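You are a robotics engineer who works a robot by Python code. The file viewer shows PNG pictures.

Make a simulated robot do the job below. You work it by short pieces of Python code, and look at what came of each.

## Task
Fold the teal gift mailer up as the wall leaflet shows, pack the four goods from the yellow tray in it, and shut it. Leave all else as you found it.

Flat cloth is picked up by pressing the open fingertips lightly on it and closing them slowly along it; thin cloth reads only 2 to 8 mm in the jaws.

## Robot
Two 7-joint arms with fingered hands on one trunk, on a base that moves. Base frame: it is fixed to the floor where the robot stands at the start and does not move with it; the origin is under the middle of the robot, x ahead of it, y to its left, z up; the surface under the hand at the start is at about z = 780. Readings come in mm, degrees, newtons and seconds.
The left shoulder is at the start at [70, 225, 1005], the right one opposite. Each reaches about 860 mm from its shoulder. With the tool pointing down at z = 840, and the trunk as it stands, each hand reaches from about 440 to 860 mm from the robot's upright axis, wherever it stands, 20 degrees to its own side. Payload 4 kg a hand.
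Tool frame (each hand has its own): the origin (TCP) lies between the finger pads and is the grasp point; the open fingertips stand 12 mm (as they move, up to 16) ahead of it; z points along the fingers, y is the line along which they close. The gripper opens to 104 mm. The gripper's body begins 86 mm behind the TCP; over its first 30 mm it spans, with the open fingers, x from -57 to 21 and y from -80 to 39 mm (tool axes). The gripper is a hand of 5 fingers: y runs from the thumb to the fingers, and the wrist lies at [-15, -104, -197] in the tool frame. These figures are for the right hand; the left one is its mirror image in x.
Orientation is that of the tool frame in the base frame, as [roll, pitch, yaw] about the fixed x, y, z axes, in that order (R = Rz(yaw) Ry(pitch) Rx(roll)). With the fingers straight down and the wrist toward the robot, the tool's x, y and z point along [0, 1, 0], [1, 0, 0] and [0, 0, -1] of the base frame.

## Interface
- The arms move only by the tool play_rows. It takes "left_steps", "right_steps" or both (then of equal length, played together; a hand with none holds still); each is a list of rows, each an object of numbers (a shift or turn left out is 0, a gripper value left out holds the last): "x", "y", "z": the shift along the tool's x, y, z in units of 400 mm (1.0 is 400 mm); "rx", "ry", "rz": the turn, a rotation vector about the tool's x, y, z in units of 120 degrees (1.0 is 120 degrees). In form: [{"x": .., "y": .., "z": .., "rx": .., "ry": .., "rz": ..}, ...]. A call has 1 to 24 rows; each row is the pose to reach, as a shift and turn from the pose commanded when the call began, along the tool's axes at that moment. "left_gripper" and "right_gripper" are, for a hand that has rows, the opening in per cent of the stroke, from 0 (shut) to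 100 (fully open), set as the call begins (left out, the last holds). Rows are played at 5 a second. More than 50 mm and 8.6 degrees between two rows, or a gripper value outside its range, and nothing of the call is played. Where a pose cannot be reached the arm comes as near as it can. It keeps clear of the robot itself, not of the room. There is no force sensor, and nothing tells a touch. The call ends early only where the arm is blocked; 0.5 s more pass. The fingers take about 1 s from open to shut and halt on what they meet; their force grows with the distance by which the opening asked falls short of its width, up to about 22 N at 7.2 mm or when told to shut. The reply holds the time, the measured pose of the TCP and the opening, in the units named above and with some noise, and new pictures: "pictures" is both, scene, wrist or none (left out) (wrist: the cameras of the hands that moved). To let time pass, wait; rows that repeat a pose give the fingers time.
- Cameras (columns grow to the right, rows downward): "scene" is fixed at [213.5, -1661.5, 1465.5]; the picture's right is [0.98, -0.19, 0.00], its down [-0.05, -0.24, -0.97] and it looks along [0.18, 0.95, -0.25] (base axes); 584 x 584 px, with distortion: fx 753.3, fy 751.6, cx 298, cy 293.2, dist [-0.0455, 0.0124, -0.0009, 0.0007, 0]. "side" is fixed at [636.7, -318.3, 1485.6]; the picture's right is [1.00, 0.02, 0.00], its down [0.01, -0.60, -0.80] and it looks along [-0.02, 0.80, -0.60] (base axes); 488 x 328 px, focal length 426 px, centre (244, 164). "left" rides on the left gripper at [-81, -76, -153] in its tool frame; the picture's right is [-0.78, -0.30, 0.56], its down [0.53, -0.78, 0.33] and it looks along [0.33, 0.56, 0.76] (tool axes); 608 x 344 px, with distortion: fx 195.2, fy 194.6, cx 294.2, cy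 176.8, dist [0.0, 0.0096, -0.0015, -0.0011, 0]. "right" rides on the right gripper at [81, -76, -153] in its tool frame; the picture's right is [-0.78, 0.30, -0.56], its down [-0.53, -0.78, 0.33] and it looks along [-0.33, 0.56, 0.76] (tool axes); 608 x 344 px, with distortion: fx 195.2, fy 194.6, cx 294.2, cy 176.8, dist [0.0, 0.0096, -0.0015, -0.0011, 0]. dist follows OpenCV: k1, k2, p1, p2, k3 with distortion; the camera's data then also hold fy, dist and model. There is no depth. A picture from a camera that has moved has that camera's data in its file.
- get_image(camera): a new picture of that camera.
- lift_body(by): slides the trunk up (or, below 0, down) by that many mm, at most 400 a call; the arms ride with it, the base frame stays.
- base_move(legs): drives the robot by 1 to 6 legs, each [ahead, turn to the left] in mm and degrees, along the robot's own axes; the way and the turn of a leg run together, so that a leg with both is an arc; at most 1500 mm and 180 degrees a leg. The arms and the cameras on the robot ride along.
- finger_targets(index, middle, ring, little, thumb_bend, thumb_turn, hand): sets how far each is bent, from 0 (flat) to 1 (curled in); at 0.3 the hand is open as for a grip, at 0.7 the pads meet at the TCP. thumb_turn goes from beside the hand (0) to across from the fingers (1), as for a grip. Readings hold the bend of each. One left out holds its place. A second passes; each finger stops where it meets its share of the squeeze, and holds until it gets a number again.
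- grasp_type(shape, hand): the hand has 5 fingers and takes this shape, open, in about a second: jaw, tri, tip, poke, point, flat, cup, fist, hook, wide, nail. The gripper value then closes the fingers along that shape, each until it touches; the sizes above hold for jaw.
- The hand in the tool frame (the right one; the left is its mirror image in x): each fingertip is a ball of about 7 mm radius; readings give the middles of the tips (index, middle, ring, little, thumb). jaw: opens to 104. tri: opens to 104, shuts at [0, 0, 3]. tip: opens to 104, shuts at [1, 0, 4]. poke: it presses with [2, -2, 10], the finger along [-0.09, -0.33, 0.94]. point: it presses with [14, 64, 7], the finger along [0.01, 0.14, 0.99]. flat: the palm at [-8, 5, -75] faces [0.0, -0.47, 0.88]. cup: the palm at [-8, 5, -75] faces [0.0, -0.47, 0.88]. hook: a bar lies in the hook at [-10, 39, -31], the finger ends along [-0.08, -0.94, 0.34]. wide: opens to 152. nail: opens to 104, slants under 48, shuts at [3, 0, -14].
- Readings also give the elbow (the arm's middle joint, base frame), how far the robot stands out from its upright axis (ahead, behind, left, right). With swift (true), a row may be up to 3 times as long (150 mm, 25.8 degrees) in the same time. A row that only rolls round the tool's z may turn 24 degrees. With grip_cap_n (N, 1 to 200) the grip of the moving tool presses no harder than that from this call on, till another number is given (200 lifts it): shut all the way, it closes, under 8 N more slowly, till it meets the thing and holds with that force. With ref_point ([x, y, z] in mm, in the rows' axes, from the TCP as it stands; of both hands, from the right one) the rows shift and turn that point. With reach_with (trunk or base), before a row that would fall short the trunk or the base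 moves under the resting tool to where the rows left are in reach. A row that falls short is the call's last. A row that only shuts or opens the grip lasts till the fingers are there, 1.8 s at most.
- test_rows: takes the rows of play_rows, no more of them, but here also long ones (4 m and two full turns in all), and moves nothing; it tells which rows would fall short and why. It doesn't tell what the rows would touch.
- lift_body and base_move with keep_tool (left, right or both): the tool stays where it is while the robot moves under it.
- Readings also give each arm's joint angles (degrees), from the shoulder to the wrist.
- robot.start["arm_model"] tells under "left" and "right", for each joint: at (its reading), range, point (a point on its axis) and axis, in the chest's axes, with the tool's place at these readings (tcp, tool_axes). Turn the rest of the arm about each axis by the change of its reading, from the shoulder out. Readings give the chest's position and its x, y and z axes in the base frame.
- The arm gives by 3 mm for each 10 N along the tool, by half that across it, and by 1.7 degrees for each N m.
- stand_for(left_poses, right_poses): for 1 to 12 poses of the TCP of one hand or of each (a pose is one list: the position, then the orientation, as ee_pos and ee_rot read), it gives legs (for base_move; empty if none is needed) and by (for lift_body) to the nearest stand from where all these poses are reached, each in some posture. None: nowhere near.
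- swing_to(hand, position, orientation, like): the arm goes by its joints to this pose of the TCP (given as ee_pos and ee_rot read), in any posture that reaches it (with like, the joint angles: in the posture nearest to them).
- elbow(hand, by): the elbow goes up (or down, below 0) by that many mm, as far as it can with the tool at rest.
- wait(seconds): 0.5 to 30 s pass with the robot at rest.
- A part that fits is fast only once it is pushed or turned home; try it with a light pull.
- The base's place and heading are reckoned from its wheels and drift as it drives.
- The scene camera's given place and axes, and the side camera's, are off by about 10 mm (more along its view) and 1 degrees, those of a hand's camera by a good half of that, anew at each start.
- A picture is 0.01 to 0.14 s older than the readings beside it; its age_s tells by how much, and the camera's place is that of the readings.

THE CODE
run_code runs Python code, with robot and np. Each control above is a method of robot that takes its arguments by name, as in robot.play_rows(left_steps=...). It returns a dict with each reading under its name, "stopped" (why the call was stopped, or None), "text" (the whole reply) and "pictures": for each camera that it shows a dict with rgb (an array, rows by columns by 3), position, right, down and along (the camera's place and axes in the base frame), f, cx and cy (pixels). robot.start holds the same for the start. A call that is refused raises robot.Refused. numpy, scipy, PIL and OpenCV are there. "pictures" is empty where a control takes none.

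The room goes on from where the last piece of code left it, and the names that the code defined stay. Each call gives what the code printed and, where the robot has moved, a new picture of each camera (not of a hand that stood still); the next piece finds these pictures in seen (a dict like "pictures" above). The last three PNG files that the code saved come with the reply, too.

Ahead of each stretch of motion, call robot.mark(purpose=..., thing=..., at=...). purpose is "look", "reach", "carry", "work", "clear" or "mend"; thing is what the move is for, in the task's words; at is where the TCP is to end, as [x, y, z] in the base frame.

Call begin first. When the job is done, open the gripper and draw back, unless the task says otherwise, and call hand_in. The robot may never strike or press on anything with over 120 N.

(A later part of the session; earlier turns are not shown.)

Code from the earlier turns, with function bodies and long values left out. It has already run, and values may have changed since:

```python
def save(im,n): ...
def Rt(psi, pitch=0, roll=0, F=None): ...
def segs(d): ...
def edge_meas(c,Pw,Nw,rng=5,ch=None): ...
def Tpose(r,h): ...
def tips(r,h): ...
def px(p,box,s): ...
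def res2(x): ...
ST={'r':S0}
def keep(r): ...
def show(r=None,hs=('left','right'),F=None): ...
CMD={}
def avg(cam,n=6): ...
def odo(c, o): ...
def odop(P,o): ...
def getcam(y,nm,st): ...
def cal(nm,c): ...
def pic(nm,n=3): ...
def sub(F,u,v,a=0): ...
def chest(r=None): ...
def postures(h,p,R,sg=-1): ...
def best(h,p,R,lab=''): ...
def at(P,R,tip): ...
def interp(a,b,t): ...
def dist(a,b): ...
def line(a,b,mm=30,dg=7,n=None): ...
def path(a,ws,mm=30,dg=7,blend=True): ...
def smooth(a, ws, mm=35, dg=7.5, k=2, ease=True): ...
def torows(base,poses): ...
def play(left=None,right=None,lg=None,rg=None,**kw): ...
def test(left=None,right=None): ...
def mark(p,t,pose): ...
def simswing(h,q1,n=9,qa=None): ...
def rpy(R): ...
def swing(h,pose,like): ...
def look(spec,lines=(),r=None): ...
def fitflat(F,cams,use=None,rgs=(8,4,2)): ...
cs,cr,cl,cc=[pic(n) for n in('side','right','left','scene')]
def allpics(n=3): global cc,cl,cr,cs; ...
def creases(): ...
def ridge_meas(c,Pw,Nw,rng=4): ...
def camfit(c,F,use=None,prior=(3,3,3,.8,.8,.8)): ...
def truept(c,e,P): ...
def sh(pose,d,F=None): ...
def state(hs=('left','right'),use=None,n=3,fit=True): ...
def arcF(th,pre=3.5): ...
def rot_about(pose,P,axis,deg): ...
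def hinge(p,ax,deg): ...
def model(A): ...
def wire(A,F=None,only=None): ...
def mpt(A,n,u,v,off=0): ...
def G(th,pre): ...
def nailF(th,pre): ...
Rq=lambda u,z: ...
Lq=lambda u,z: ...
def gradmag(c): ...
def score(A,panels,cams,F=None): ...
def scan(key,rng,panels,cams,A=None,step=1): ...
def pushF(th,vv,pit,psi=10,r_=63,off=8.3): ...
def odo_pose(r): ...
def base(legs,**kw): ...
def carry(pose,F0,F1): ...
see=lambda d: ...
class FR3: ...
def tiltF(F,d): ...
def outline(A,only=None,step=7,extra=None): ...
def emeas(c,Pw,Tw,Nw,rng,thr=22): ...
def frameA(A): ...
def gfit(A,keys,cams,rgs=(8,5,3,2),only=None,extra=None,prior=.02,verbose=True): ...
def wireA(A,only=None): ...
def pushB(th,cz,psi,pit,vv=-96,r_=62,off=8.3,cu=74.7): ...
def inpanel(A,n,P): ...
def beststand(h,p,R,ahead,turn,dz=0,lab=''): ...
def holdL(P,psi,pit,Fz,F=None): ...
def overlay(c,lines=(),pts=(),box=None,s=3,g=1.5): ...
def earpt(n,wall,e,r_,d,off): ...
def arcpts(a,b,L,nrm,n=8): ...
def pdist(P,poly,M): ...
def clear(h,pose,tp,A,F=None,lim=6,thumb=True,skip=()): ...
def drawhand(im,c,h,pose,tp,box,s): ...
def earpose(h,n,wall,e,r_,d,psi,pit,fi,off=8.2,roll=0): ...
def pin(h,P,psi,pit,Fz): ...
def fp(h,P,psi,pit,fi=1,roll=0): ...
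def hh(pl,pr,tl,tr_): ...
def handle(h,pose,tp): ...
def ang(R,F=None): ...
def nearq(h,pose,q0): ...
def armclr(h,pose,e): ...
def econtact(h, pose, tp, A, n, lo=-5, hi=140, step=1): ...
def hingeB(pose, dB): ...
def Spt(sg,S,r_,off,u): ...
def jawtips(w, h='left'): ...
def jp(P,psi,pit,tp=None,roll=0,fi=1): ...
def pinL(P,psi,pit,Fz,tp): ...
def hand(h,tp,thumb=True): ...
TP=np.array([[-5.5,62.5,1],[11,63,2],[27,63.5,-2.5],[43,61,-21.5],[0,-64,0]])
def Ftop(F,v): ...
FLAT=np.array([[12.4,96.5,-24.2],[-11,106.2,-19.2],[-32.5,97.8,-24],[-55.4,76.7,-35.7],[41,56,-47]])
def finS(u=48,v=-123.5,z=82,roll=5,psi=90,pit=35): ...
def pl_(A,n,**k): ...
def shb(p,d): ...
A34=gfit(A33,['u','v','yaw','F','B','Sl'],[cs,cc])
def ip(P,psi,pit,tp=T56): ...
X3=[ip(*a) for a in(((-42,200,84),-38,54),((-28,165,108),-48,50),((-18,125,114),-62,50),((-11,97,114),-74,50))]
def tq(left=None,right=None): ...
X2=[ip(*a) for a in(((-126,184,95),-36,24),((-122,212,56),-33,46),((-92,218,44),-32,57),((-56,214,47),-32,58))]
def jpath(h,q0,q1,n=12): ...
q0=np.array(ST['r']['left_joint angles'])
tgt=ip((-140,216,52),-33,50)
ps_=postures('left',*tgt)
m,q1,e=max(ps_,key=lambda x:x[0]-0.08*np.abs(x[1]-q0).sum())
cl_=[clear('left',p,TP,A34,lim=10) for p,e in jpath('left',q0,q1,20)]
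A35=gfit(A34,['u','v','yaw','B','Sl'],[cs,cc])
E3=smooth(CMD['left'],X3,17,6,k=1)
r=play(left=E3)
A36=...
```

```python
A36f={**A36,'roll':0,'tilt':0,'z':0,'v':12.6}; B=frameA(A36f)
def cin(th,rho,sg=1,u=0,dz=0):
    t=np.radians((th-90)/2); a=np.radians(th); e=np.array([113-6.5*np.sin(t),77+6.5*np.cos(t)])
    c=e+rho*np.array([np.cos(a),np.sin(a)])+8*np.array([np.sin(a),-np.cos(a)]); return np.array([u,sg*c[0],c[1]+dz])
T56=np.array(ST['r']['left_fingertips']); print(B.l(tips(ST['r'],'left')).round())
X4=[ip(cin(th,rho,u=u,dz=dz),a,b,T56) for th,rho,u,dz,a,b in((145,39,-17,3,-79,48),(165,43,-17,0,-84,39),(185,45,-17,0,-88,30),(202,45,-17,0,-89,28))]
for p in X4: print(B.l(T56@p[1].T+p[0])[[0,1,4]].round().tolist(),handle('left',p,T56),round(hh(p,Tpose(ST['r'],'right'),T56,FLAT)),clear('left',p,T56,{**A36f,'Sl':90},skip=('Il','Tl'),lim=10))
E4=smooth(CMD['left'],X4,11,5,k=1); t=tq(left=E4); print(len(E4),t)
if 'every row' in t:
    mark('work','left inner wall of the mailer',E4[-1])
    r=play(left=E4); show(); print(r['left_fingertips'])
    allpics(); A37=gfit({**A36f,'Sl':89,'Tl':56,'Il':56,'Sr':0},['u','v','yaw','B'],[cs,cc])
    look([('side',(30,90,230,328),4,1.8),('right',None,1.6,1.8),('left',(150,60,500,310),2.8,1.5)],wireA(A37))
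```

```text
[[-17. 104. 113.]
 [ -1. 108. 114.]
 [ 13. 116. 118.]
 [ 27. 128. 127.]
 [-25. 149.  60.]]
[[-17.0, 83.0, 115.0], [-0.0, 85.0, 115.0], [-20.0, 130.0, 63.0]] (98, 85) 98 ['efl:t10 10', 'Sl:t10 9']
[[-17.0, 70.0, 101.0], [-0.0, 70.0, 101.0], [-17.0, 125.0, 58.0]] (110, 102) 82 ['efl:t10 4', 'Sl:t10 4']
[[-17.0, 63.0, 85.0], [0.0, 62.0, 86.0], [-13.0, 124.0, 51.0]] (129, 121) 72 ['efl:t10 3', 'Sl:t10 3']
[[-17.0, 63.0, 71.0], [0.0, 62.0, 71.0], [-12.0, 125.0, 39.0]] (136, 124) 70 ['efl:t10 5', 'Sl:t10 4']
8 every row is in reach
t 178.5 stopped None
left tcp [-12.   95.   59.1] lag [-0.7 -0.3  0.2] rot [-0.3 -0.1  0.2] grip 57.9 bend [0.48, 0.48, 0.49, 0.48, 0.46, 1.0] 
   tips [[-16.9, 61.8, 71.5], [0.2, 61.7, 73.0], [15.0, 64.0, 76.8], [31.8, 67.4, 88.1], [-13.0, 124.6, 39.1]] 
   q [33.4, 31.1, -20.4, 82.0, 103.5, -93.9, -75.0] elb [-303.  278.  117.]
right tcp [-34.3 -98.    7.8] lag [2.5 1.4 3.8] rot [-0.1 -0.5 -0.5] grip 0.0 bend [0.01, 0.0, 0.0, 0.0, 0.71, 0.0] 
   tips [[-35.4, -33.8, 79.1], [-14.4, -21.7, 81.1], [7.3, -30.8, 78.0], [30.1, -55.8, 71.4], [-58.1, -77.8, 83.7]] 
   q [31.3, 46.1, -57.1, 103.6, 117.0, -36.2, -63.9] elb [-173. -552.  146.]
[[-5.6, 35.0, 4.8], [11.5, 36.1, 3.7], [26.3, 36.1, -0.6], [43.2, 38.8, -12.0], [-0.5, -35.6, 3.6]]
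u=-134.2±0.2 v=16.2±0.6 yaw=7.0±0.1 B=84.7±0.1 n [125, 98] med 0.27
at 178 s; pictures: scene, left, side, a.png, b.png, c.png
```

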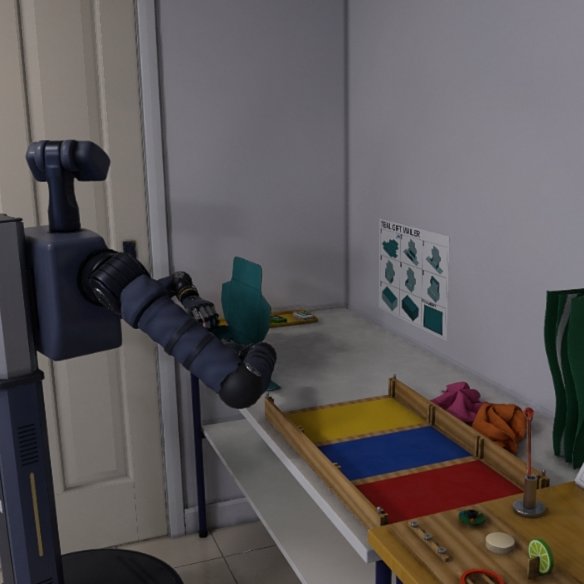

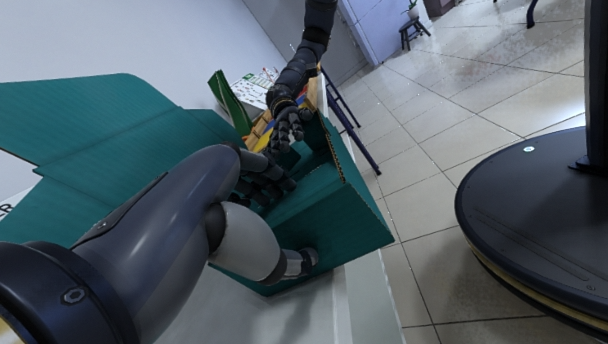

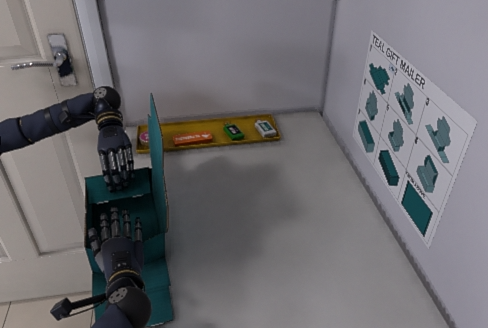

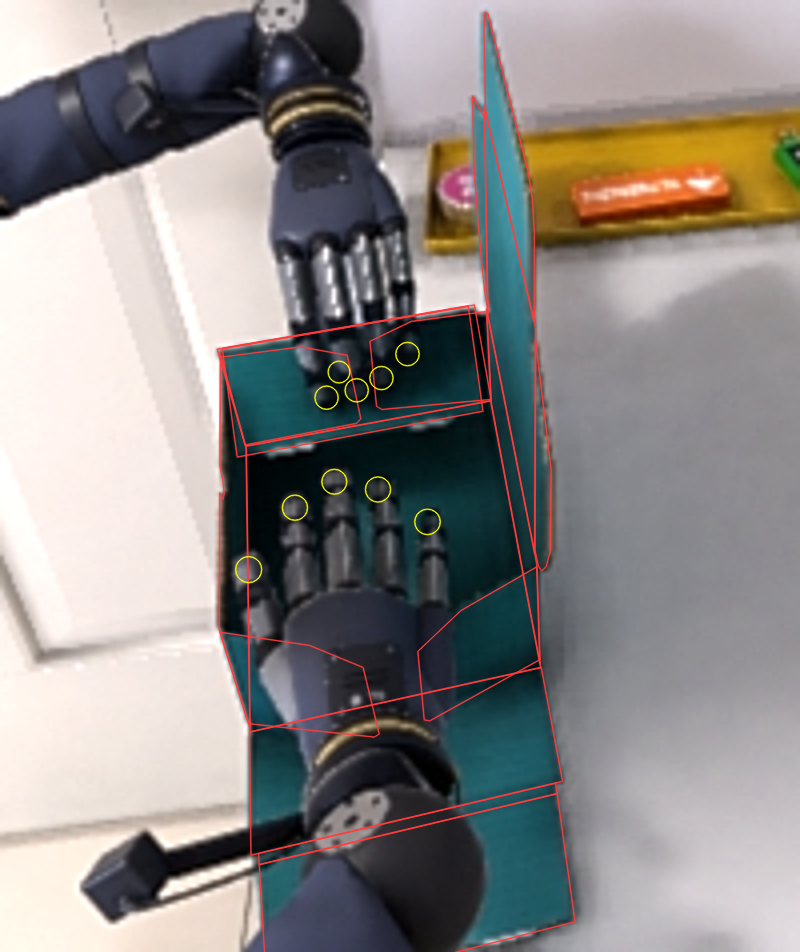

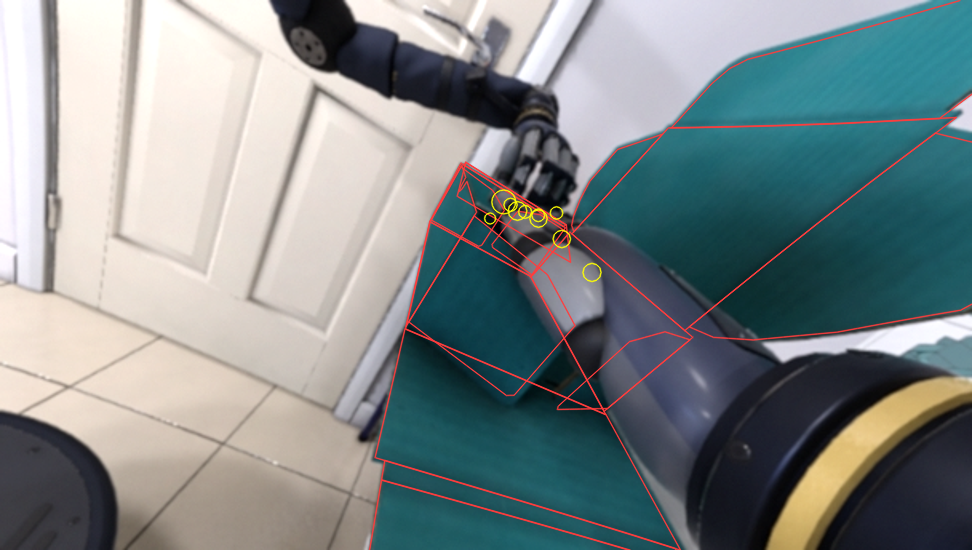

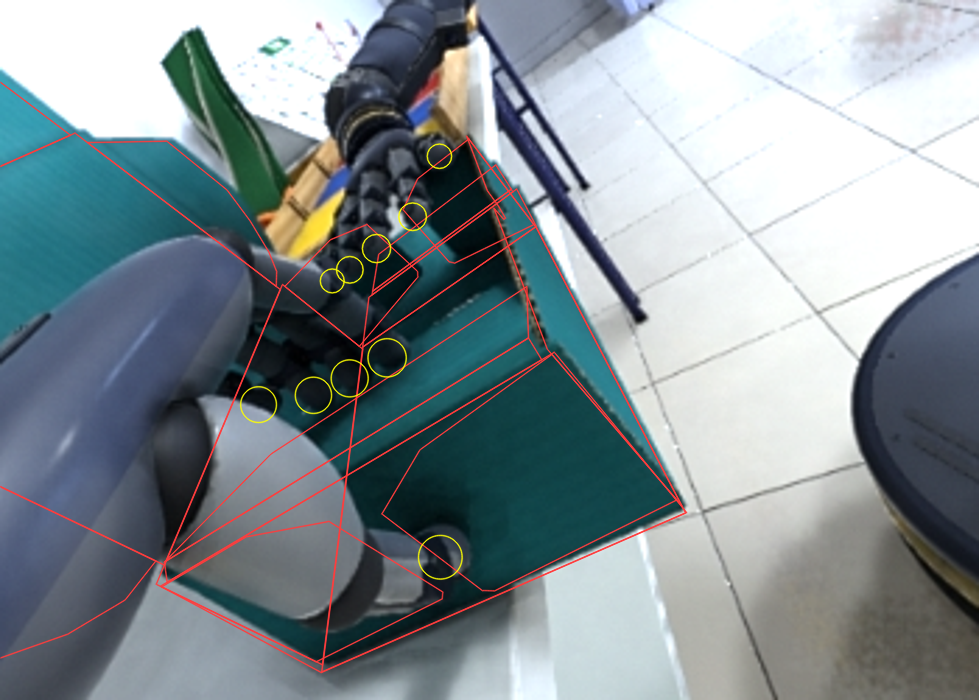

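```python
B=frameA(A37)
def cpose(th,rho,w,sg=1,u=-12,psi=None,vt=121.8,h='left'):
    c=cin(th,rho,1,u); D=w+14.; dv=vt-c[1]; pit=np.degrees(np.arccos(min(1,dv/D))); tz=c[2]-D*np.sin(np.radians(pit))
    mid=np.array([u,sg*(c[1]+vt)/2,(c[2]+tz)/2]); print('pitch',round(pit,1),'finger',c.round(),'thumb z',round(tz))
    return at(B.w(mid),Rt(-90*sg if psi is None else psi,pit,F=B),np.array([0,0,4.]))
c1=cpose(225,44,42); c2=cpose(245,44,27.5)
mark('work','left inner wall of the mailer',c2)
r=play(left=line(CMD['left'],c1,n=2),lg=28,grip_cap_n=9); show(hs=('left',))
r=play(left=line(CMD['left'],c2,n=2),lg=18); show(); print(r['left_fingertips'])
allpics(); A38=gfit({**A37,'Sl':90,'Tl':77,'Il':77},['u','v','yaw','B'],[cs,cc])
look([('side',(60,130,200,290),6,2.2),('right',None,1.6,1.8),('left',(150,60,500,310),2.8,1.8)],wireA(A38))
```

```text
pitch 22.9 finger [-12.  70.  54.] thumb z 32
pitch 9.0 finger [-12.  81.  42.] thumb z 35
t 179.4 stopped None
left tcp [-11.7  98.4  48.4] lag [0.3 0.9 1.6] rot [-0.1 -0.3 -0. ] grip 49.4 bend [0.49, 0.48, 0.51, 0.53, 0.54, 1.0] 
   tips [[-16.3, 65.0, 58.8], [-0.0, 64.5, 58.1], [15.3, 69.0, 61.4], [30.0, 73.8, 73.4], [-11.6, 121.6, 34.6]] 
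   q [34.3, 31.8, -22.5, 82.6, 99.9, -94.1, -75.2] elb [-297.  278.  122.]
t 180.4 stopped None
left tcp [-12.5 100.7  44.1] lag [-0.5 -1.2  1.5] rot [ 0.1 -0.  -0.1] grip 38.1 bend [0.55, 0.54, 0.52, 0.57, 0.59, 1.0] 
   tips [[-18.7, 73.8, 44.3], [-1.7, 72.9, 45.7], [13.8, 70.1, 48.8], [30.7, 77.6, 60.8], [-11.9, 120.2, 38.8]] 
   q [38.4, 34.0, -29.4, 88.5, 90.9, -93.5, -68.2] elb [-289.  286.  138.]
right tcp [ -33.9 -101.7    7.7] lag [2.5 1.3 3.7] rot [-0.1 -0.5 -0.5] grip 0.0 bend [0.01, 0.0, 0.0, 0.0, 0.7, 0.0] 
   tips [[-34.8, -37.5, 79.0], [-13.7, -25.5, 81.0], [7.9, -34.7, 77.9], [30.3, -60.3, 70.1], [-58.5, -81.0, 84.1]] 
   q [31.3, 46.1, -57.1, 103.6, 117.0, -36.2, -64.0] elb [-175. -555.  146.]
[[-6.1, 26.6, 4.0], [10.9, 27.7, 2.7], [26.4, 30.9, 0.1], [43.2, 25.3, -12.9], [0.5, -20.1, 2.2]]
u=-134.5±0.3 v=15.5±0.6 yaw=7.2±0.1 B=84.9±0.1 n [101, 99] med 0.27
at 181 s; pictures: scene, left, side, a.png, b.png, c.png
```

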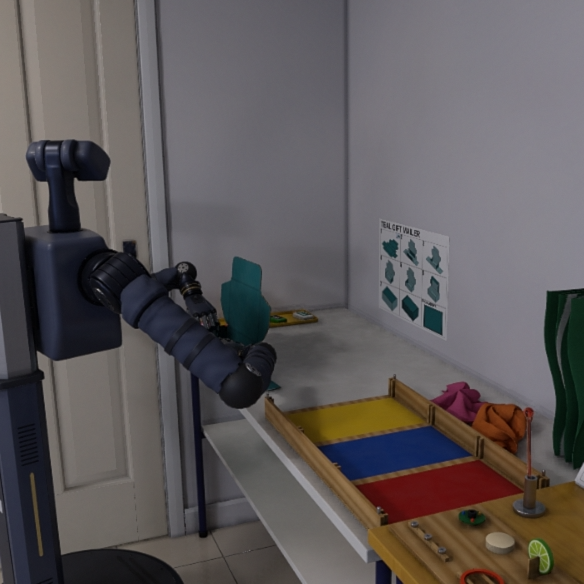

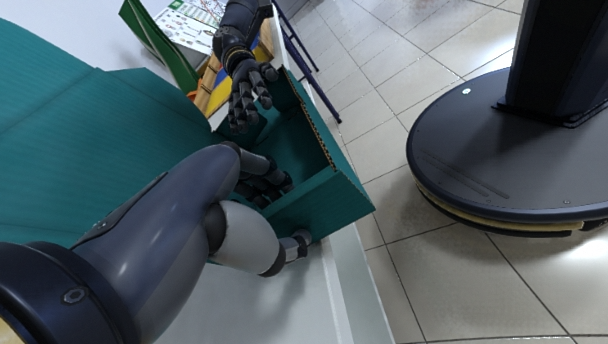

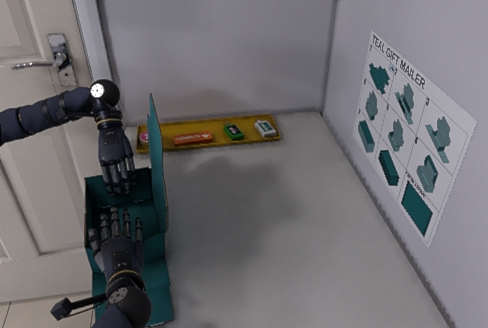

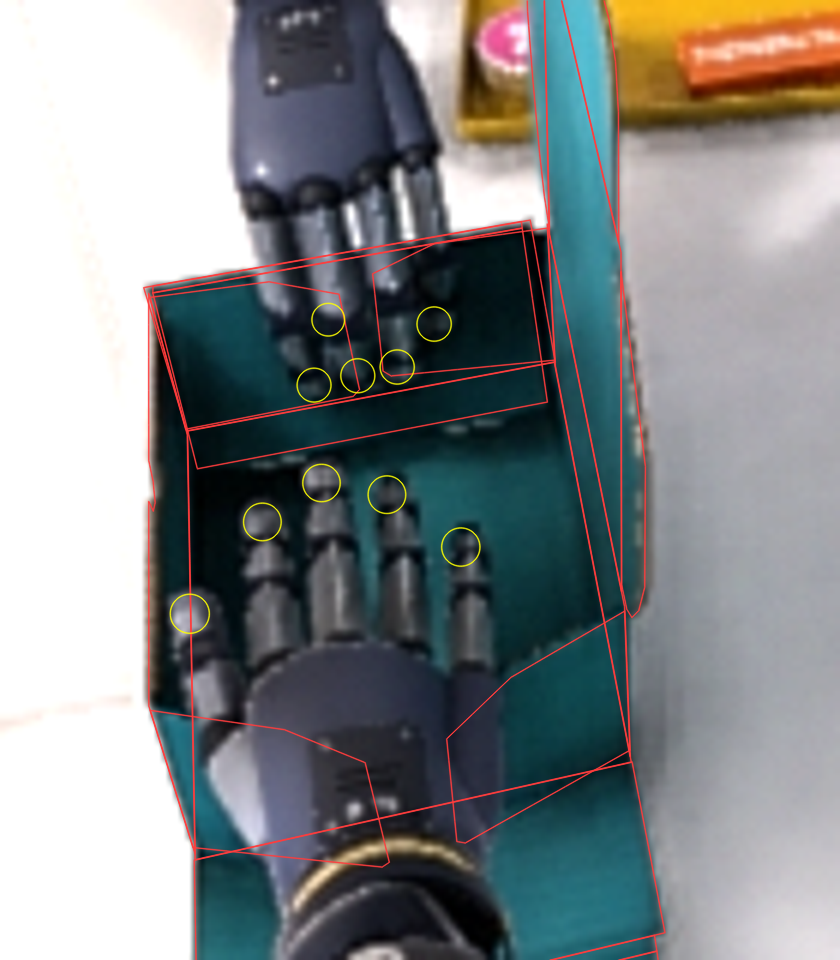

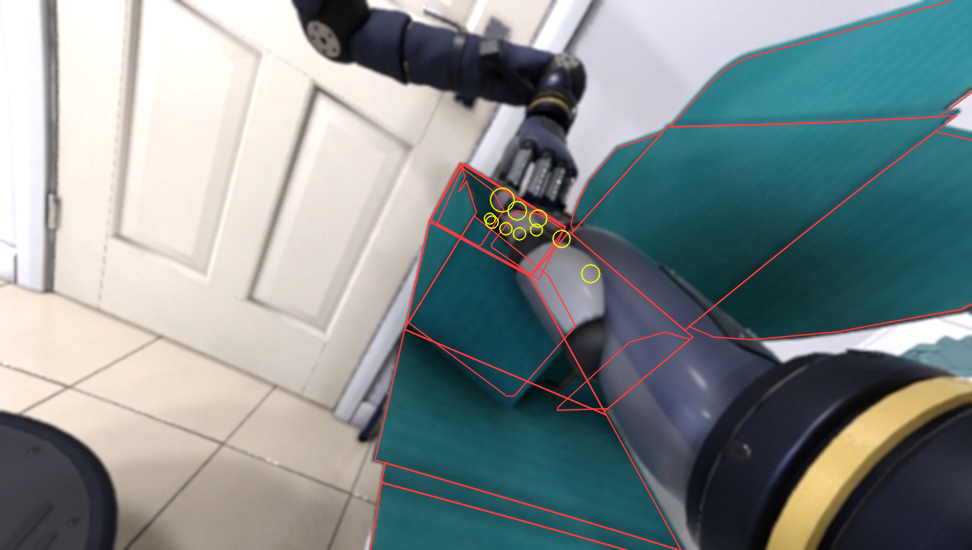

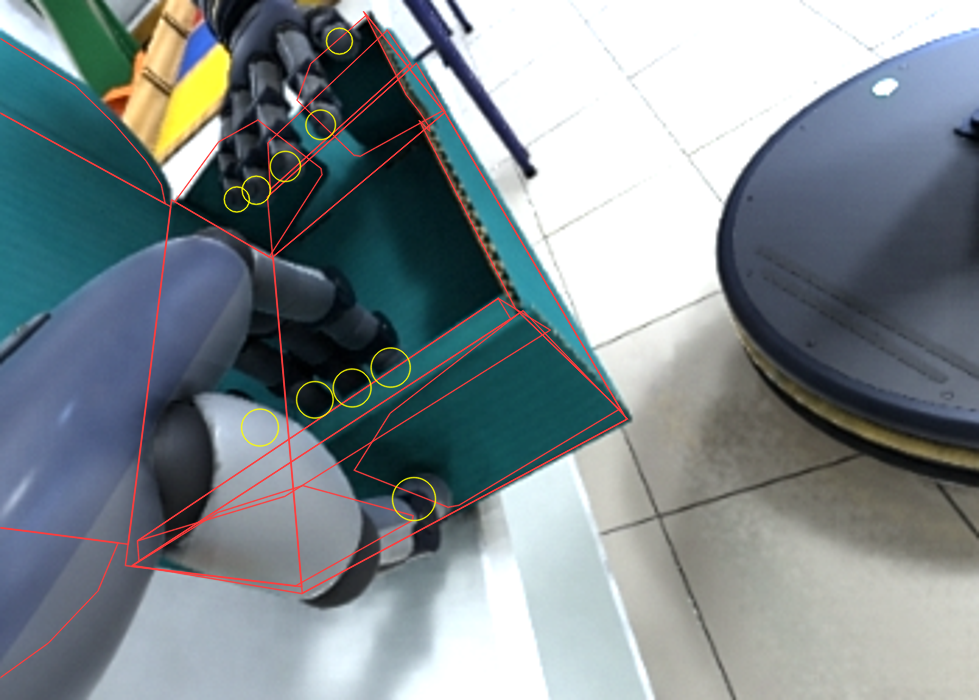

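```python
c3=at(B.w([-12,109.5,33]),Rt(-90,0,F=B),np.array([0,0,4.]))
mark('work','left inner wall of the mailer',c3)
r=play(left=line(CMD['left'],c3,n=4)+[c3],lg=0,grip_cap_n=16); show(); print(r['left_fingertips'])
allpics(); A39=gfit({**A38,'Sl':90,'Tl':88,'Il':88},['u','v','yaw','B'],[cs,cc])
SHOWTIPS=False
look([('side',(75,160,175,230),10,3.0),('side',(60,130,200,290),6,2.2),('left',(200,100,400,280),5,2)],[])
save(overlay(pic('side'),wireA(A39),[],(60,130,200,290),6,2.2),'b.png')
SHOWTIPS=True
```

```text
t 182.1 stopped None
left tcp [-12.3 111.6  37. ] lag [-0.3  2.1  0. ] rot [ 0.  -0.1  0.3] grip 19.7 bend [0.67, 0.66, 0.58, 0.64, 0.65, 1.0] 
   tips [[-18.1, 97.9, 34.4], [-0.6, 98.0, 34.8], [14.5, 89.3, 37.8], [30.9, 94.3, 49.1], [-12.2, 120.0, 37.0]] 
   q [40.6, 34.7, -33.2, 91.4, 84.4, -94.7, -64.5] elb [-285.  294.  146.]
right tcp [ -33.6 -101.2    7.8] lag [2.8 1.8 3.8] rot [-0.1 -0.5 -0.5] grip 0.0 bend [0.01, 0.0, 0.0, 0.02, 0.72, 0.0] 
   tips [[-34.7, -36.3, 79.2], [-13.3, -25.0, 81.1], [8.3, -34.2, 78.0], [30.9, -58.6, 70.0], [-57.5, -81.0, 85.4]] 
   q [31.3, 46.1, -57.0, 103.6, 117.0, -36.2, -64.1] elb [-175. -555.  146.]
[[-5.9, 13.7, 2.6], [11.6, 13.6, 2.2], [26.7, 22.4, -0.8], [43.2, 17.5, -12.0], [0.2, -8.4, 0.0]]
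u=-134.8±0.3 v=15.9±0.6 yaw=7.3±0.1 B=84.8±0.1 n [102, 99] med 0.27
at 182 s; pictures: scene, left, side, a.png, c.png, b.png
```

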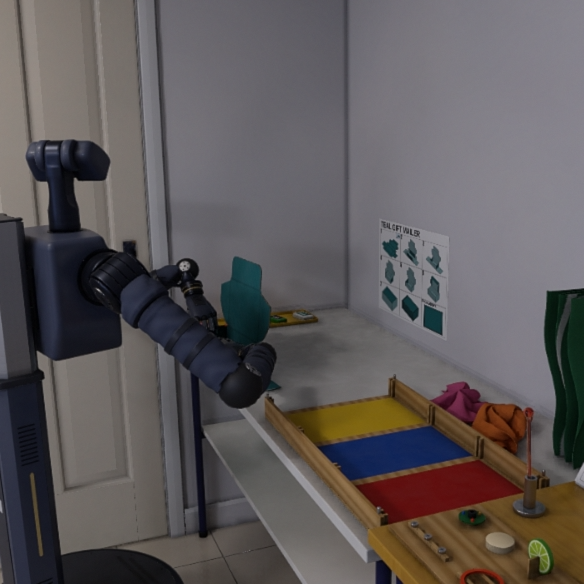

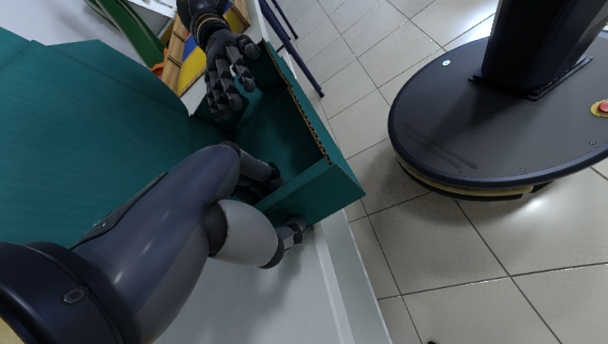

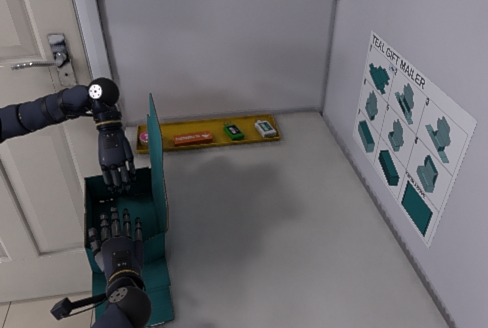

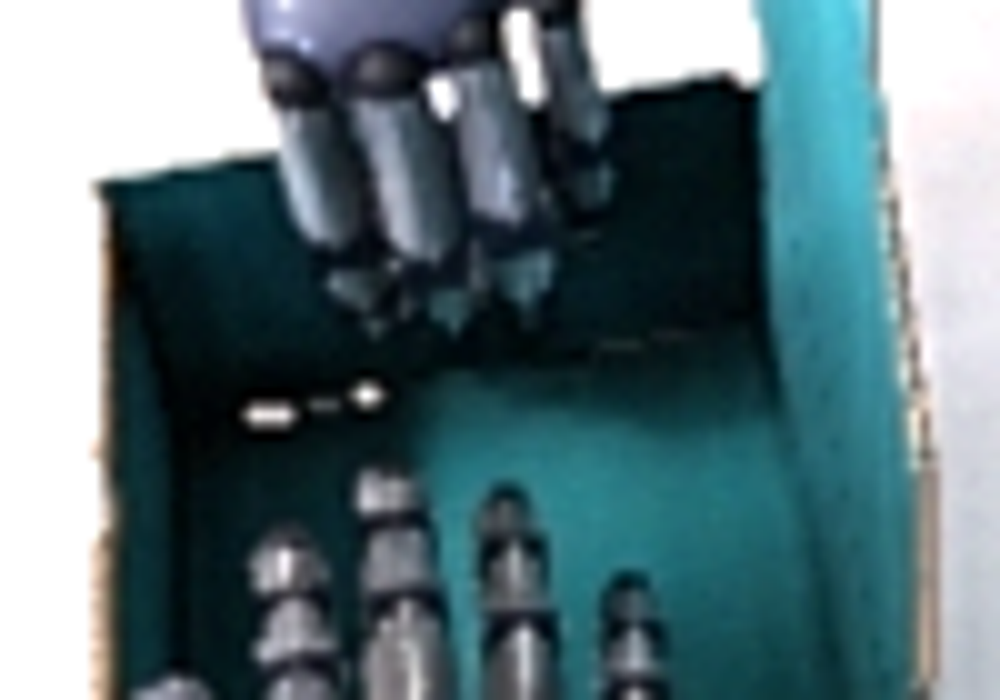

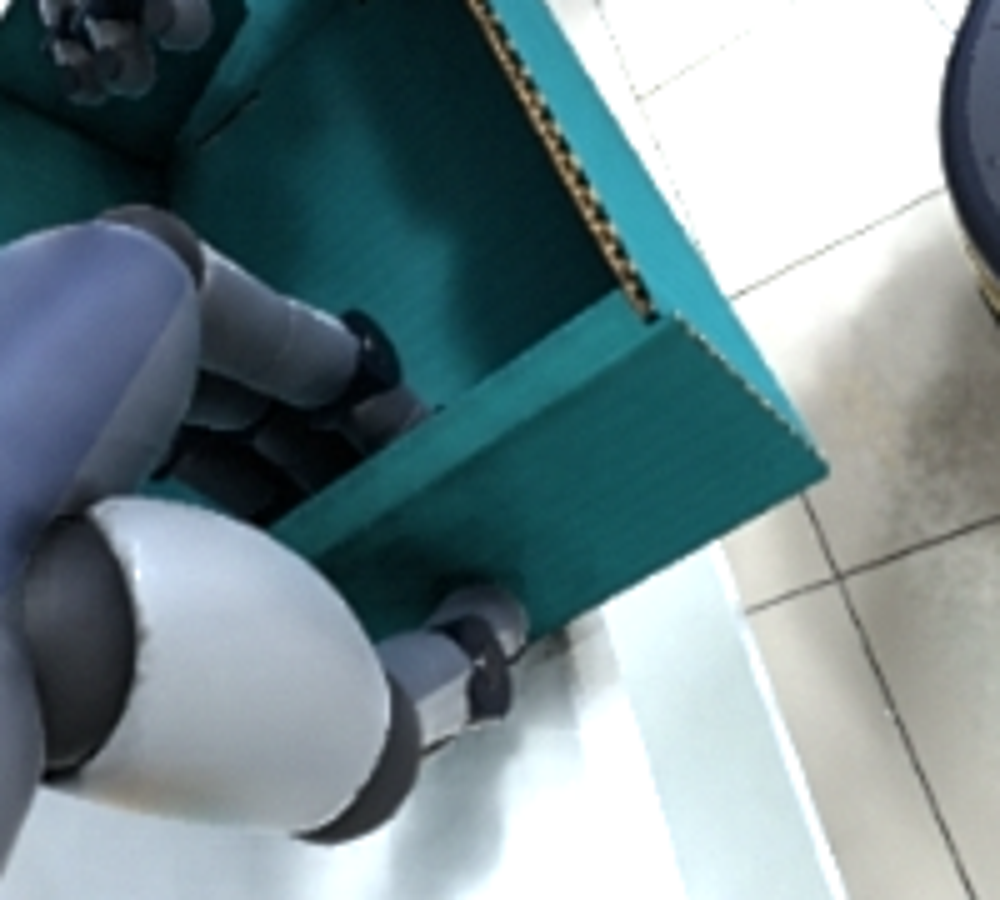

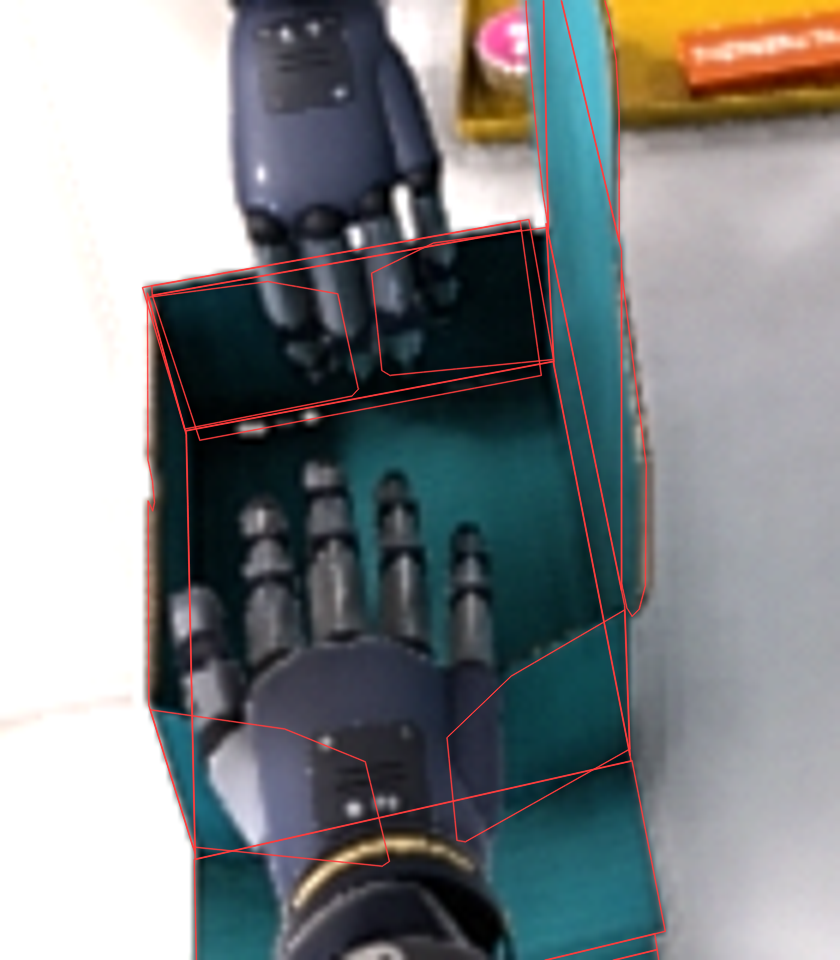

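```python
SHOWTIPS=False
cl=pic('left',5)
ls=[]
for t in(60,75,90):
    ls.append(pl_(A39,'Tl',Tl=t,Il=180-t))
ls+= [pl_(A39,'F',F=91)]
save(overlay(cl,ls,[],(290,135,360,205),14,2.0),'a.png'); save(overlay(cl,[],[],(290,135,360,205),14,2.0),'b.png')
cs=pic('side',8); save(overlay(cs,[],[],(80,170,165,215),12,5.0),'c.png')
SHOWTIPS=True
print(ST['r']['text'][:600])
```

```text
time_s: 182.1
left_ee_pos: [297.0, 476.5, 817.0]
left_ee_rot: [-180.0, -0.1, 18.3]
left_grip_width: 19.7
left_shape: wide
left_bend: [0.67, 0.66, 0.58, 0.64, 0.65, 1.0]
left_fingertips: [[-5.9, 13.7, 2.6], [11.6, 13.6, 2.2], [26.7, 22.4, -0.8], [43.2, 17.5, -12.0], [0.2, -8.4, 0.0]]
left_joint angles: [40.6, 34.7, -33.2, 91.4, 84.4, -94.7, -64.5]
left_elbow: [-18.9, 565.5, 925.9]
right_ee_pos: [342.7, 267.6, 787.8]
right_ee_rot: [145.1, -8.8, -161.1]
right_grip_width: 0.0
right_shape: flat
right_bend: [0.01, 0.0, 0.0, 0.02, 0.72, 0.0]
right_fingertips: [[11.1, 93.6, -20.7], [-9.9, 105.6, -18.7
at 182 s; pictures: a.png, b.png, c.png
```

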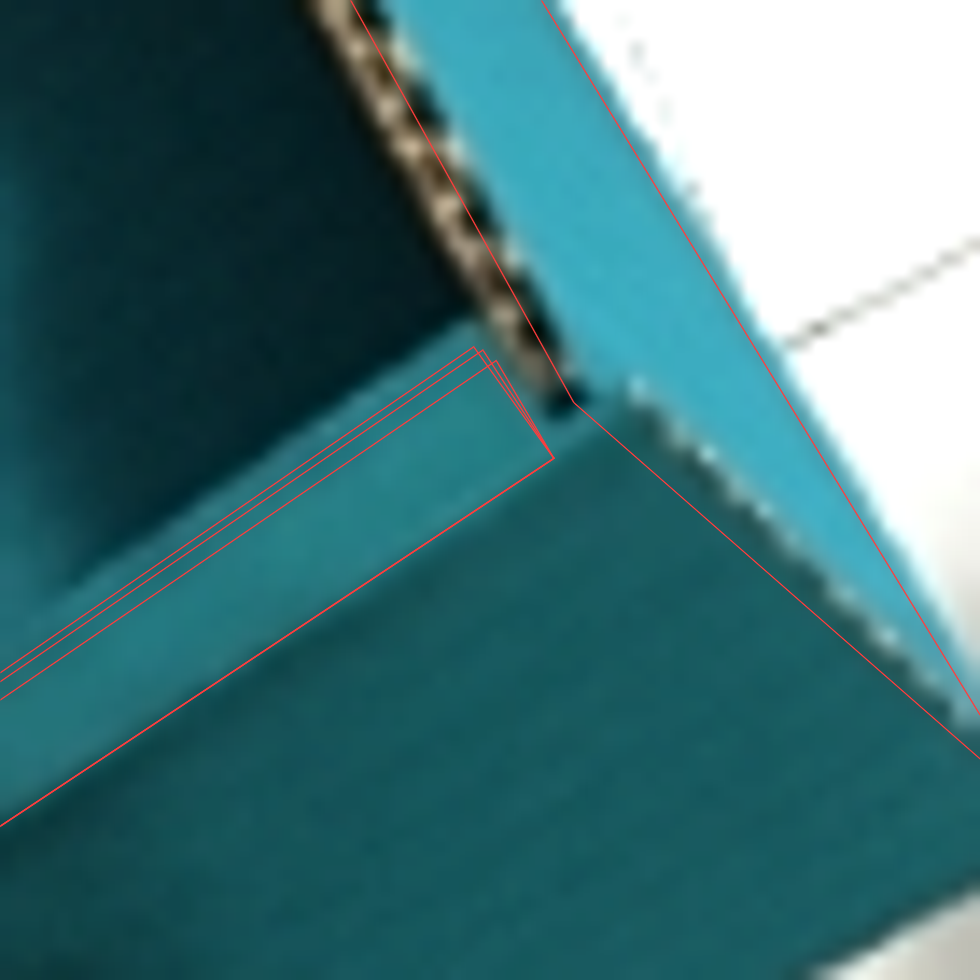

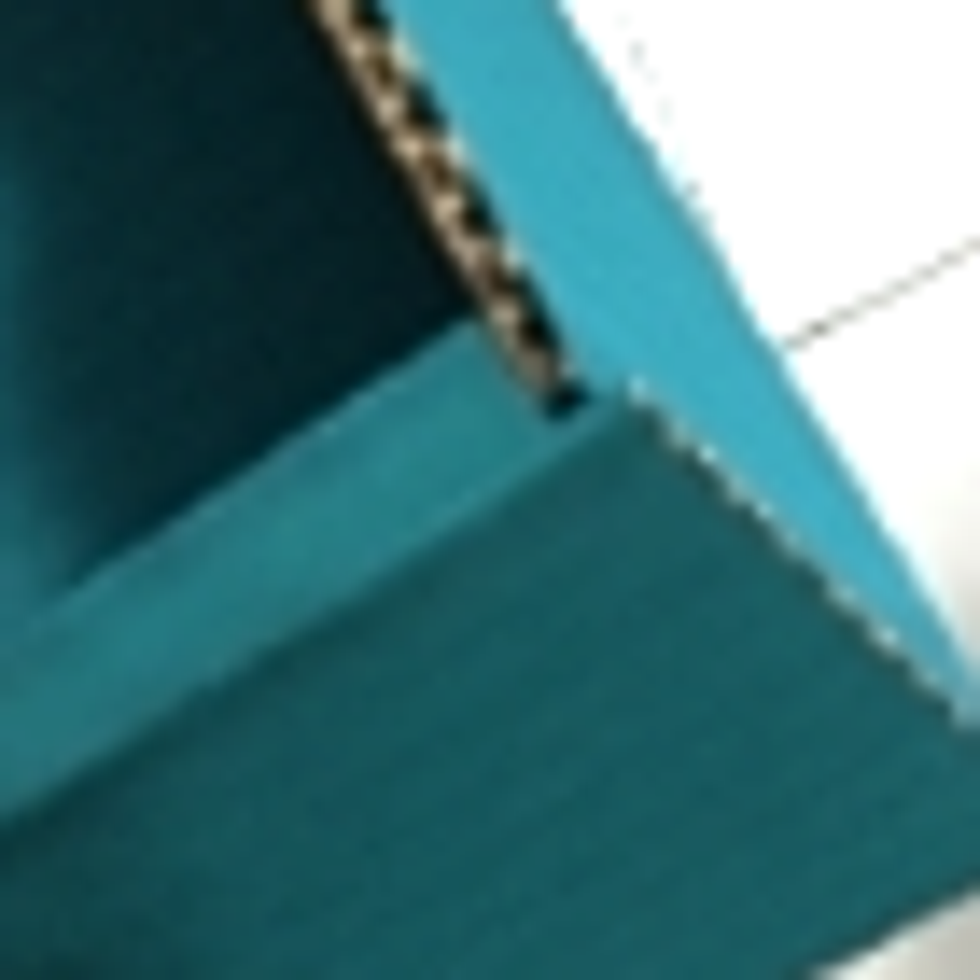

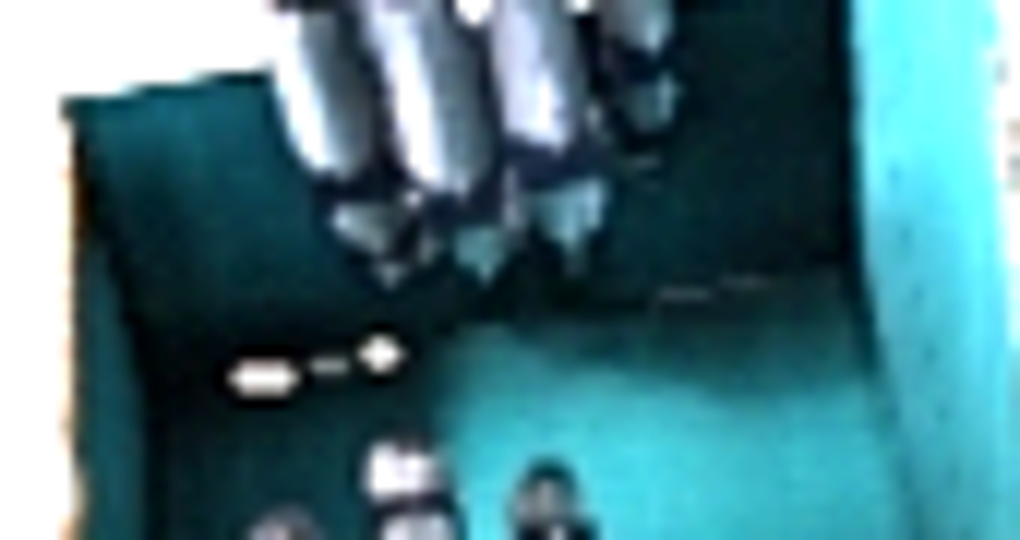

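```python
before=(cs,cl)
c4=at(B.w([-12,109.5,21]),Rt(-90,-7,F=B),np.array([0,0,4.]))
mark('work','left inner wall of the mailer',c4)
r=play(left=line(CMD['left'],c4,n=3)+[c4],lg=0,grip_cap_n=20); show(); print(r['left_fingertips']); print(r['text'][-300:])
SHOWTIPS=False
cl=pic('left',5); cs=pic('side',8)
save(overlay(cl,[],[],(270,115,380,225),9,2.0),'b.png'); save(overlay(cs,[],[],(80,170,165,215),12,5.0),'c.png')
SHOWTIPS=True
```

```text
t 183.5 stopped None
left tcp [-11.8 110.7  32.5] lag [0.2 1.7 7.5] rot [-0.1 -0.6  0.4] grip 15.4 bend [0.7, 0.69, 0.64, 0.67, 0.66, 1.0] 
   tips [[-17.1, 99.5, 29.3], [-0.2, 99.2, 30.3], [14.7, 94.8, 31.4], [30.8, 95.8, 44.4], [-11.9, 119.1, 33.1]] 
   q [42.3, 34.2, -36.8, 93.6, 78.8, -95.4, -61.2] elb [-276.  292.  150.]
right tcp [ -34.3 -101.8    7.8] lag [2.1 1.2 3.8] rot [-0.1 -0.2 -0.5] grip 0.0 bend [0.01, 0.0, 0.0, 0.0, 0.72, 0.0] 
   tips [[-35.1, -36.9, 79.2], [-13.7, -25.6, 81.0], [7.9, -34.8, 77.8], [32.1, -62.1, 75.6], [-57.8, -81.6, 85.6]] 
   q [31.3, 46.0, -57.0, 103.3, 117.2, -36.4, -64.1] elb [-173. -557.  144.]
[[-5.4, 11.4, 1.8], [11.5, 11.7, 0.9], [26.4, 16.1, -0.6], [42.6, 13.7, -13.2], [-0.1, -8.4, 0.4]]
urn about the tool's z of: [130.0, -160.0]
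trunk travel left (down, up): [-621.0, 319.0]
robot x, y, heading: [-46.8, 82.3, 29.5]
stands out: [577.0, 270.0, 481.0, 530.0]
chest position: [-49.5, 82.9, 1126.1]
chest axes: [[0.8697, 0.4936, 0.0027], [-0.4936, 0.8697, -0.0003], [-0.0025, -0.0011, 1.0]]
at 183 s; pictures: scene, left, side, b.png, c.png
```

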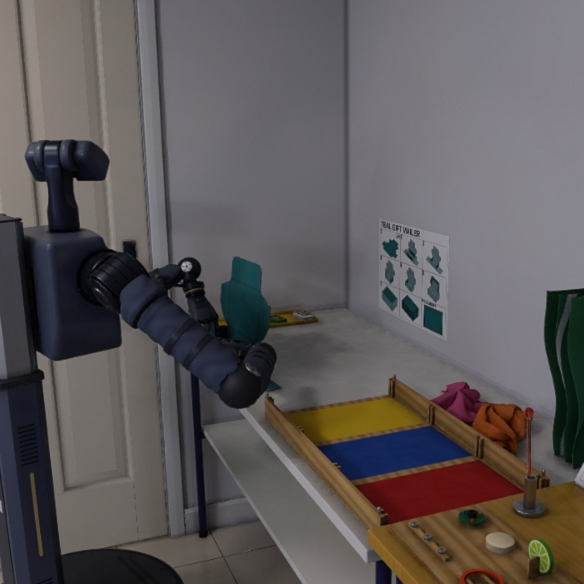

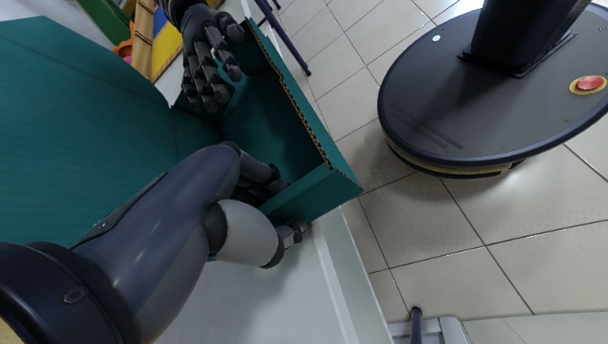

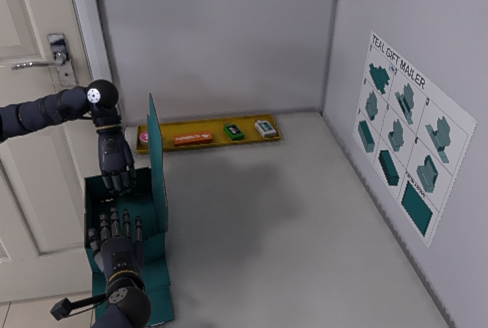

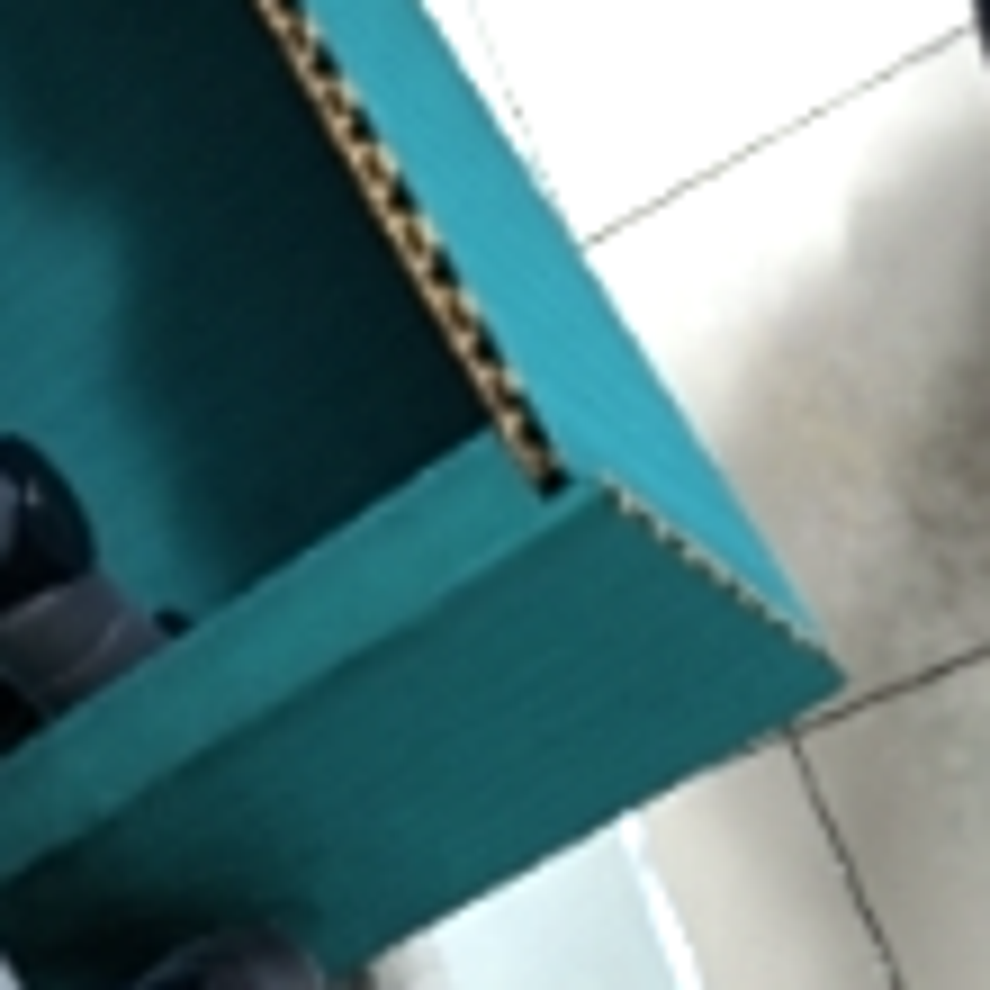

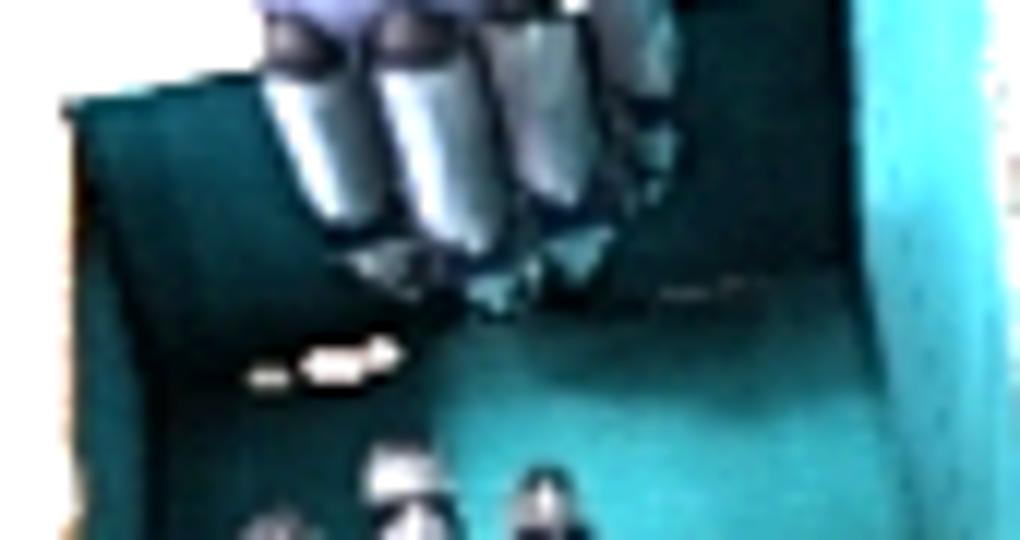

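```python
c5=at(B.w([-12,109.5,36]),Rt(-90,-7,F=B),np.array([0,0,4.]))
mark('clear','left inner wall of the mailer',c5)
r=play(left=line(CMD['left'],c5,n=2)+[c5],lg=22); show(); print(r['left_fingertips'])
SHOWTIPS=False
cl=pic('left',5); cs=pic('side',8)
save(overlay(cl,[],[],(220,100,400,280),5,2.0),'b.png'); save(overlay(cs,[],[],(80,160,175,225),11,4.0),'c.png')
SHOWTIPS=True
```

```text
t 184.6 stopped None
left tcp [-13.  108.2  40.1] lag [-1.  -0.8  0.1] rot [ 0.  -0.1  0.1] grip 37.2 bend [0.54, 0.54, 0.57, 0.57, 0.57, 1.0] 
   tips [[-18.9, 80.3, 32.9], [-2.1, 81.2, 33.3], [13.8, 82.7, 37.1], [29.5, 80.5, 49.9], [-12.8, 132.8, 40.4]] 
   q [43.1, 34.1, -36.8, 94.2, 79.3, -96.5, -60.0] elb [-273.  289.  155.]
right tcp [ -33.6 -101.8    7.8] lag [2.7 1.2 3.8] rot [-0.2 -0.3 -0.6] grip 0.0 bend [0.01, 0.0, 0.0, 0.01, 0.72, 0.0] 
   tips [[-35.4, -36.1, 79.5], [-13.0, -25.5, 80.9], [8.5, -34.7, 77.7], [31.2, -59.9, 70.8], [-57.3, -81.4, 85.5]] 
   q [31.3, 46.1, -57.0, 103.6, 117.0, -36.2, -64.0] elb [-172. -554.  147.]
[[-6.0, 28.6, 3.7], [10.8, 27.7, 3.5], [26.8, 25.7, -0.1], [42.5, 26.4, -13.0], [0.2, -24.4, 2.7]]
at 185 s; pictures: scene, left, side, b.png, c.png
```

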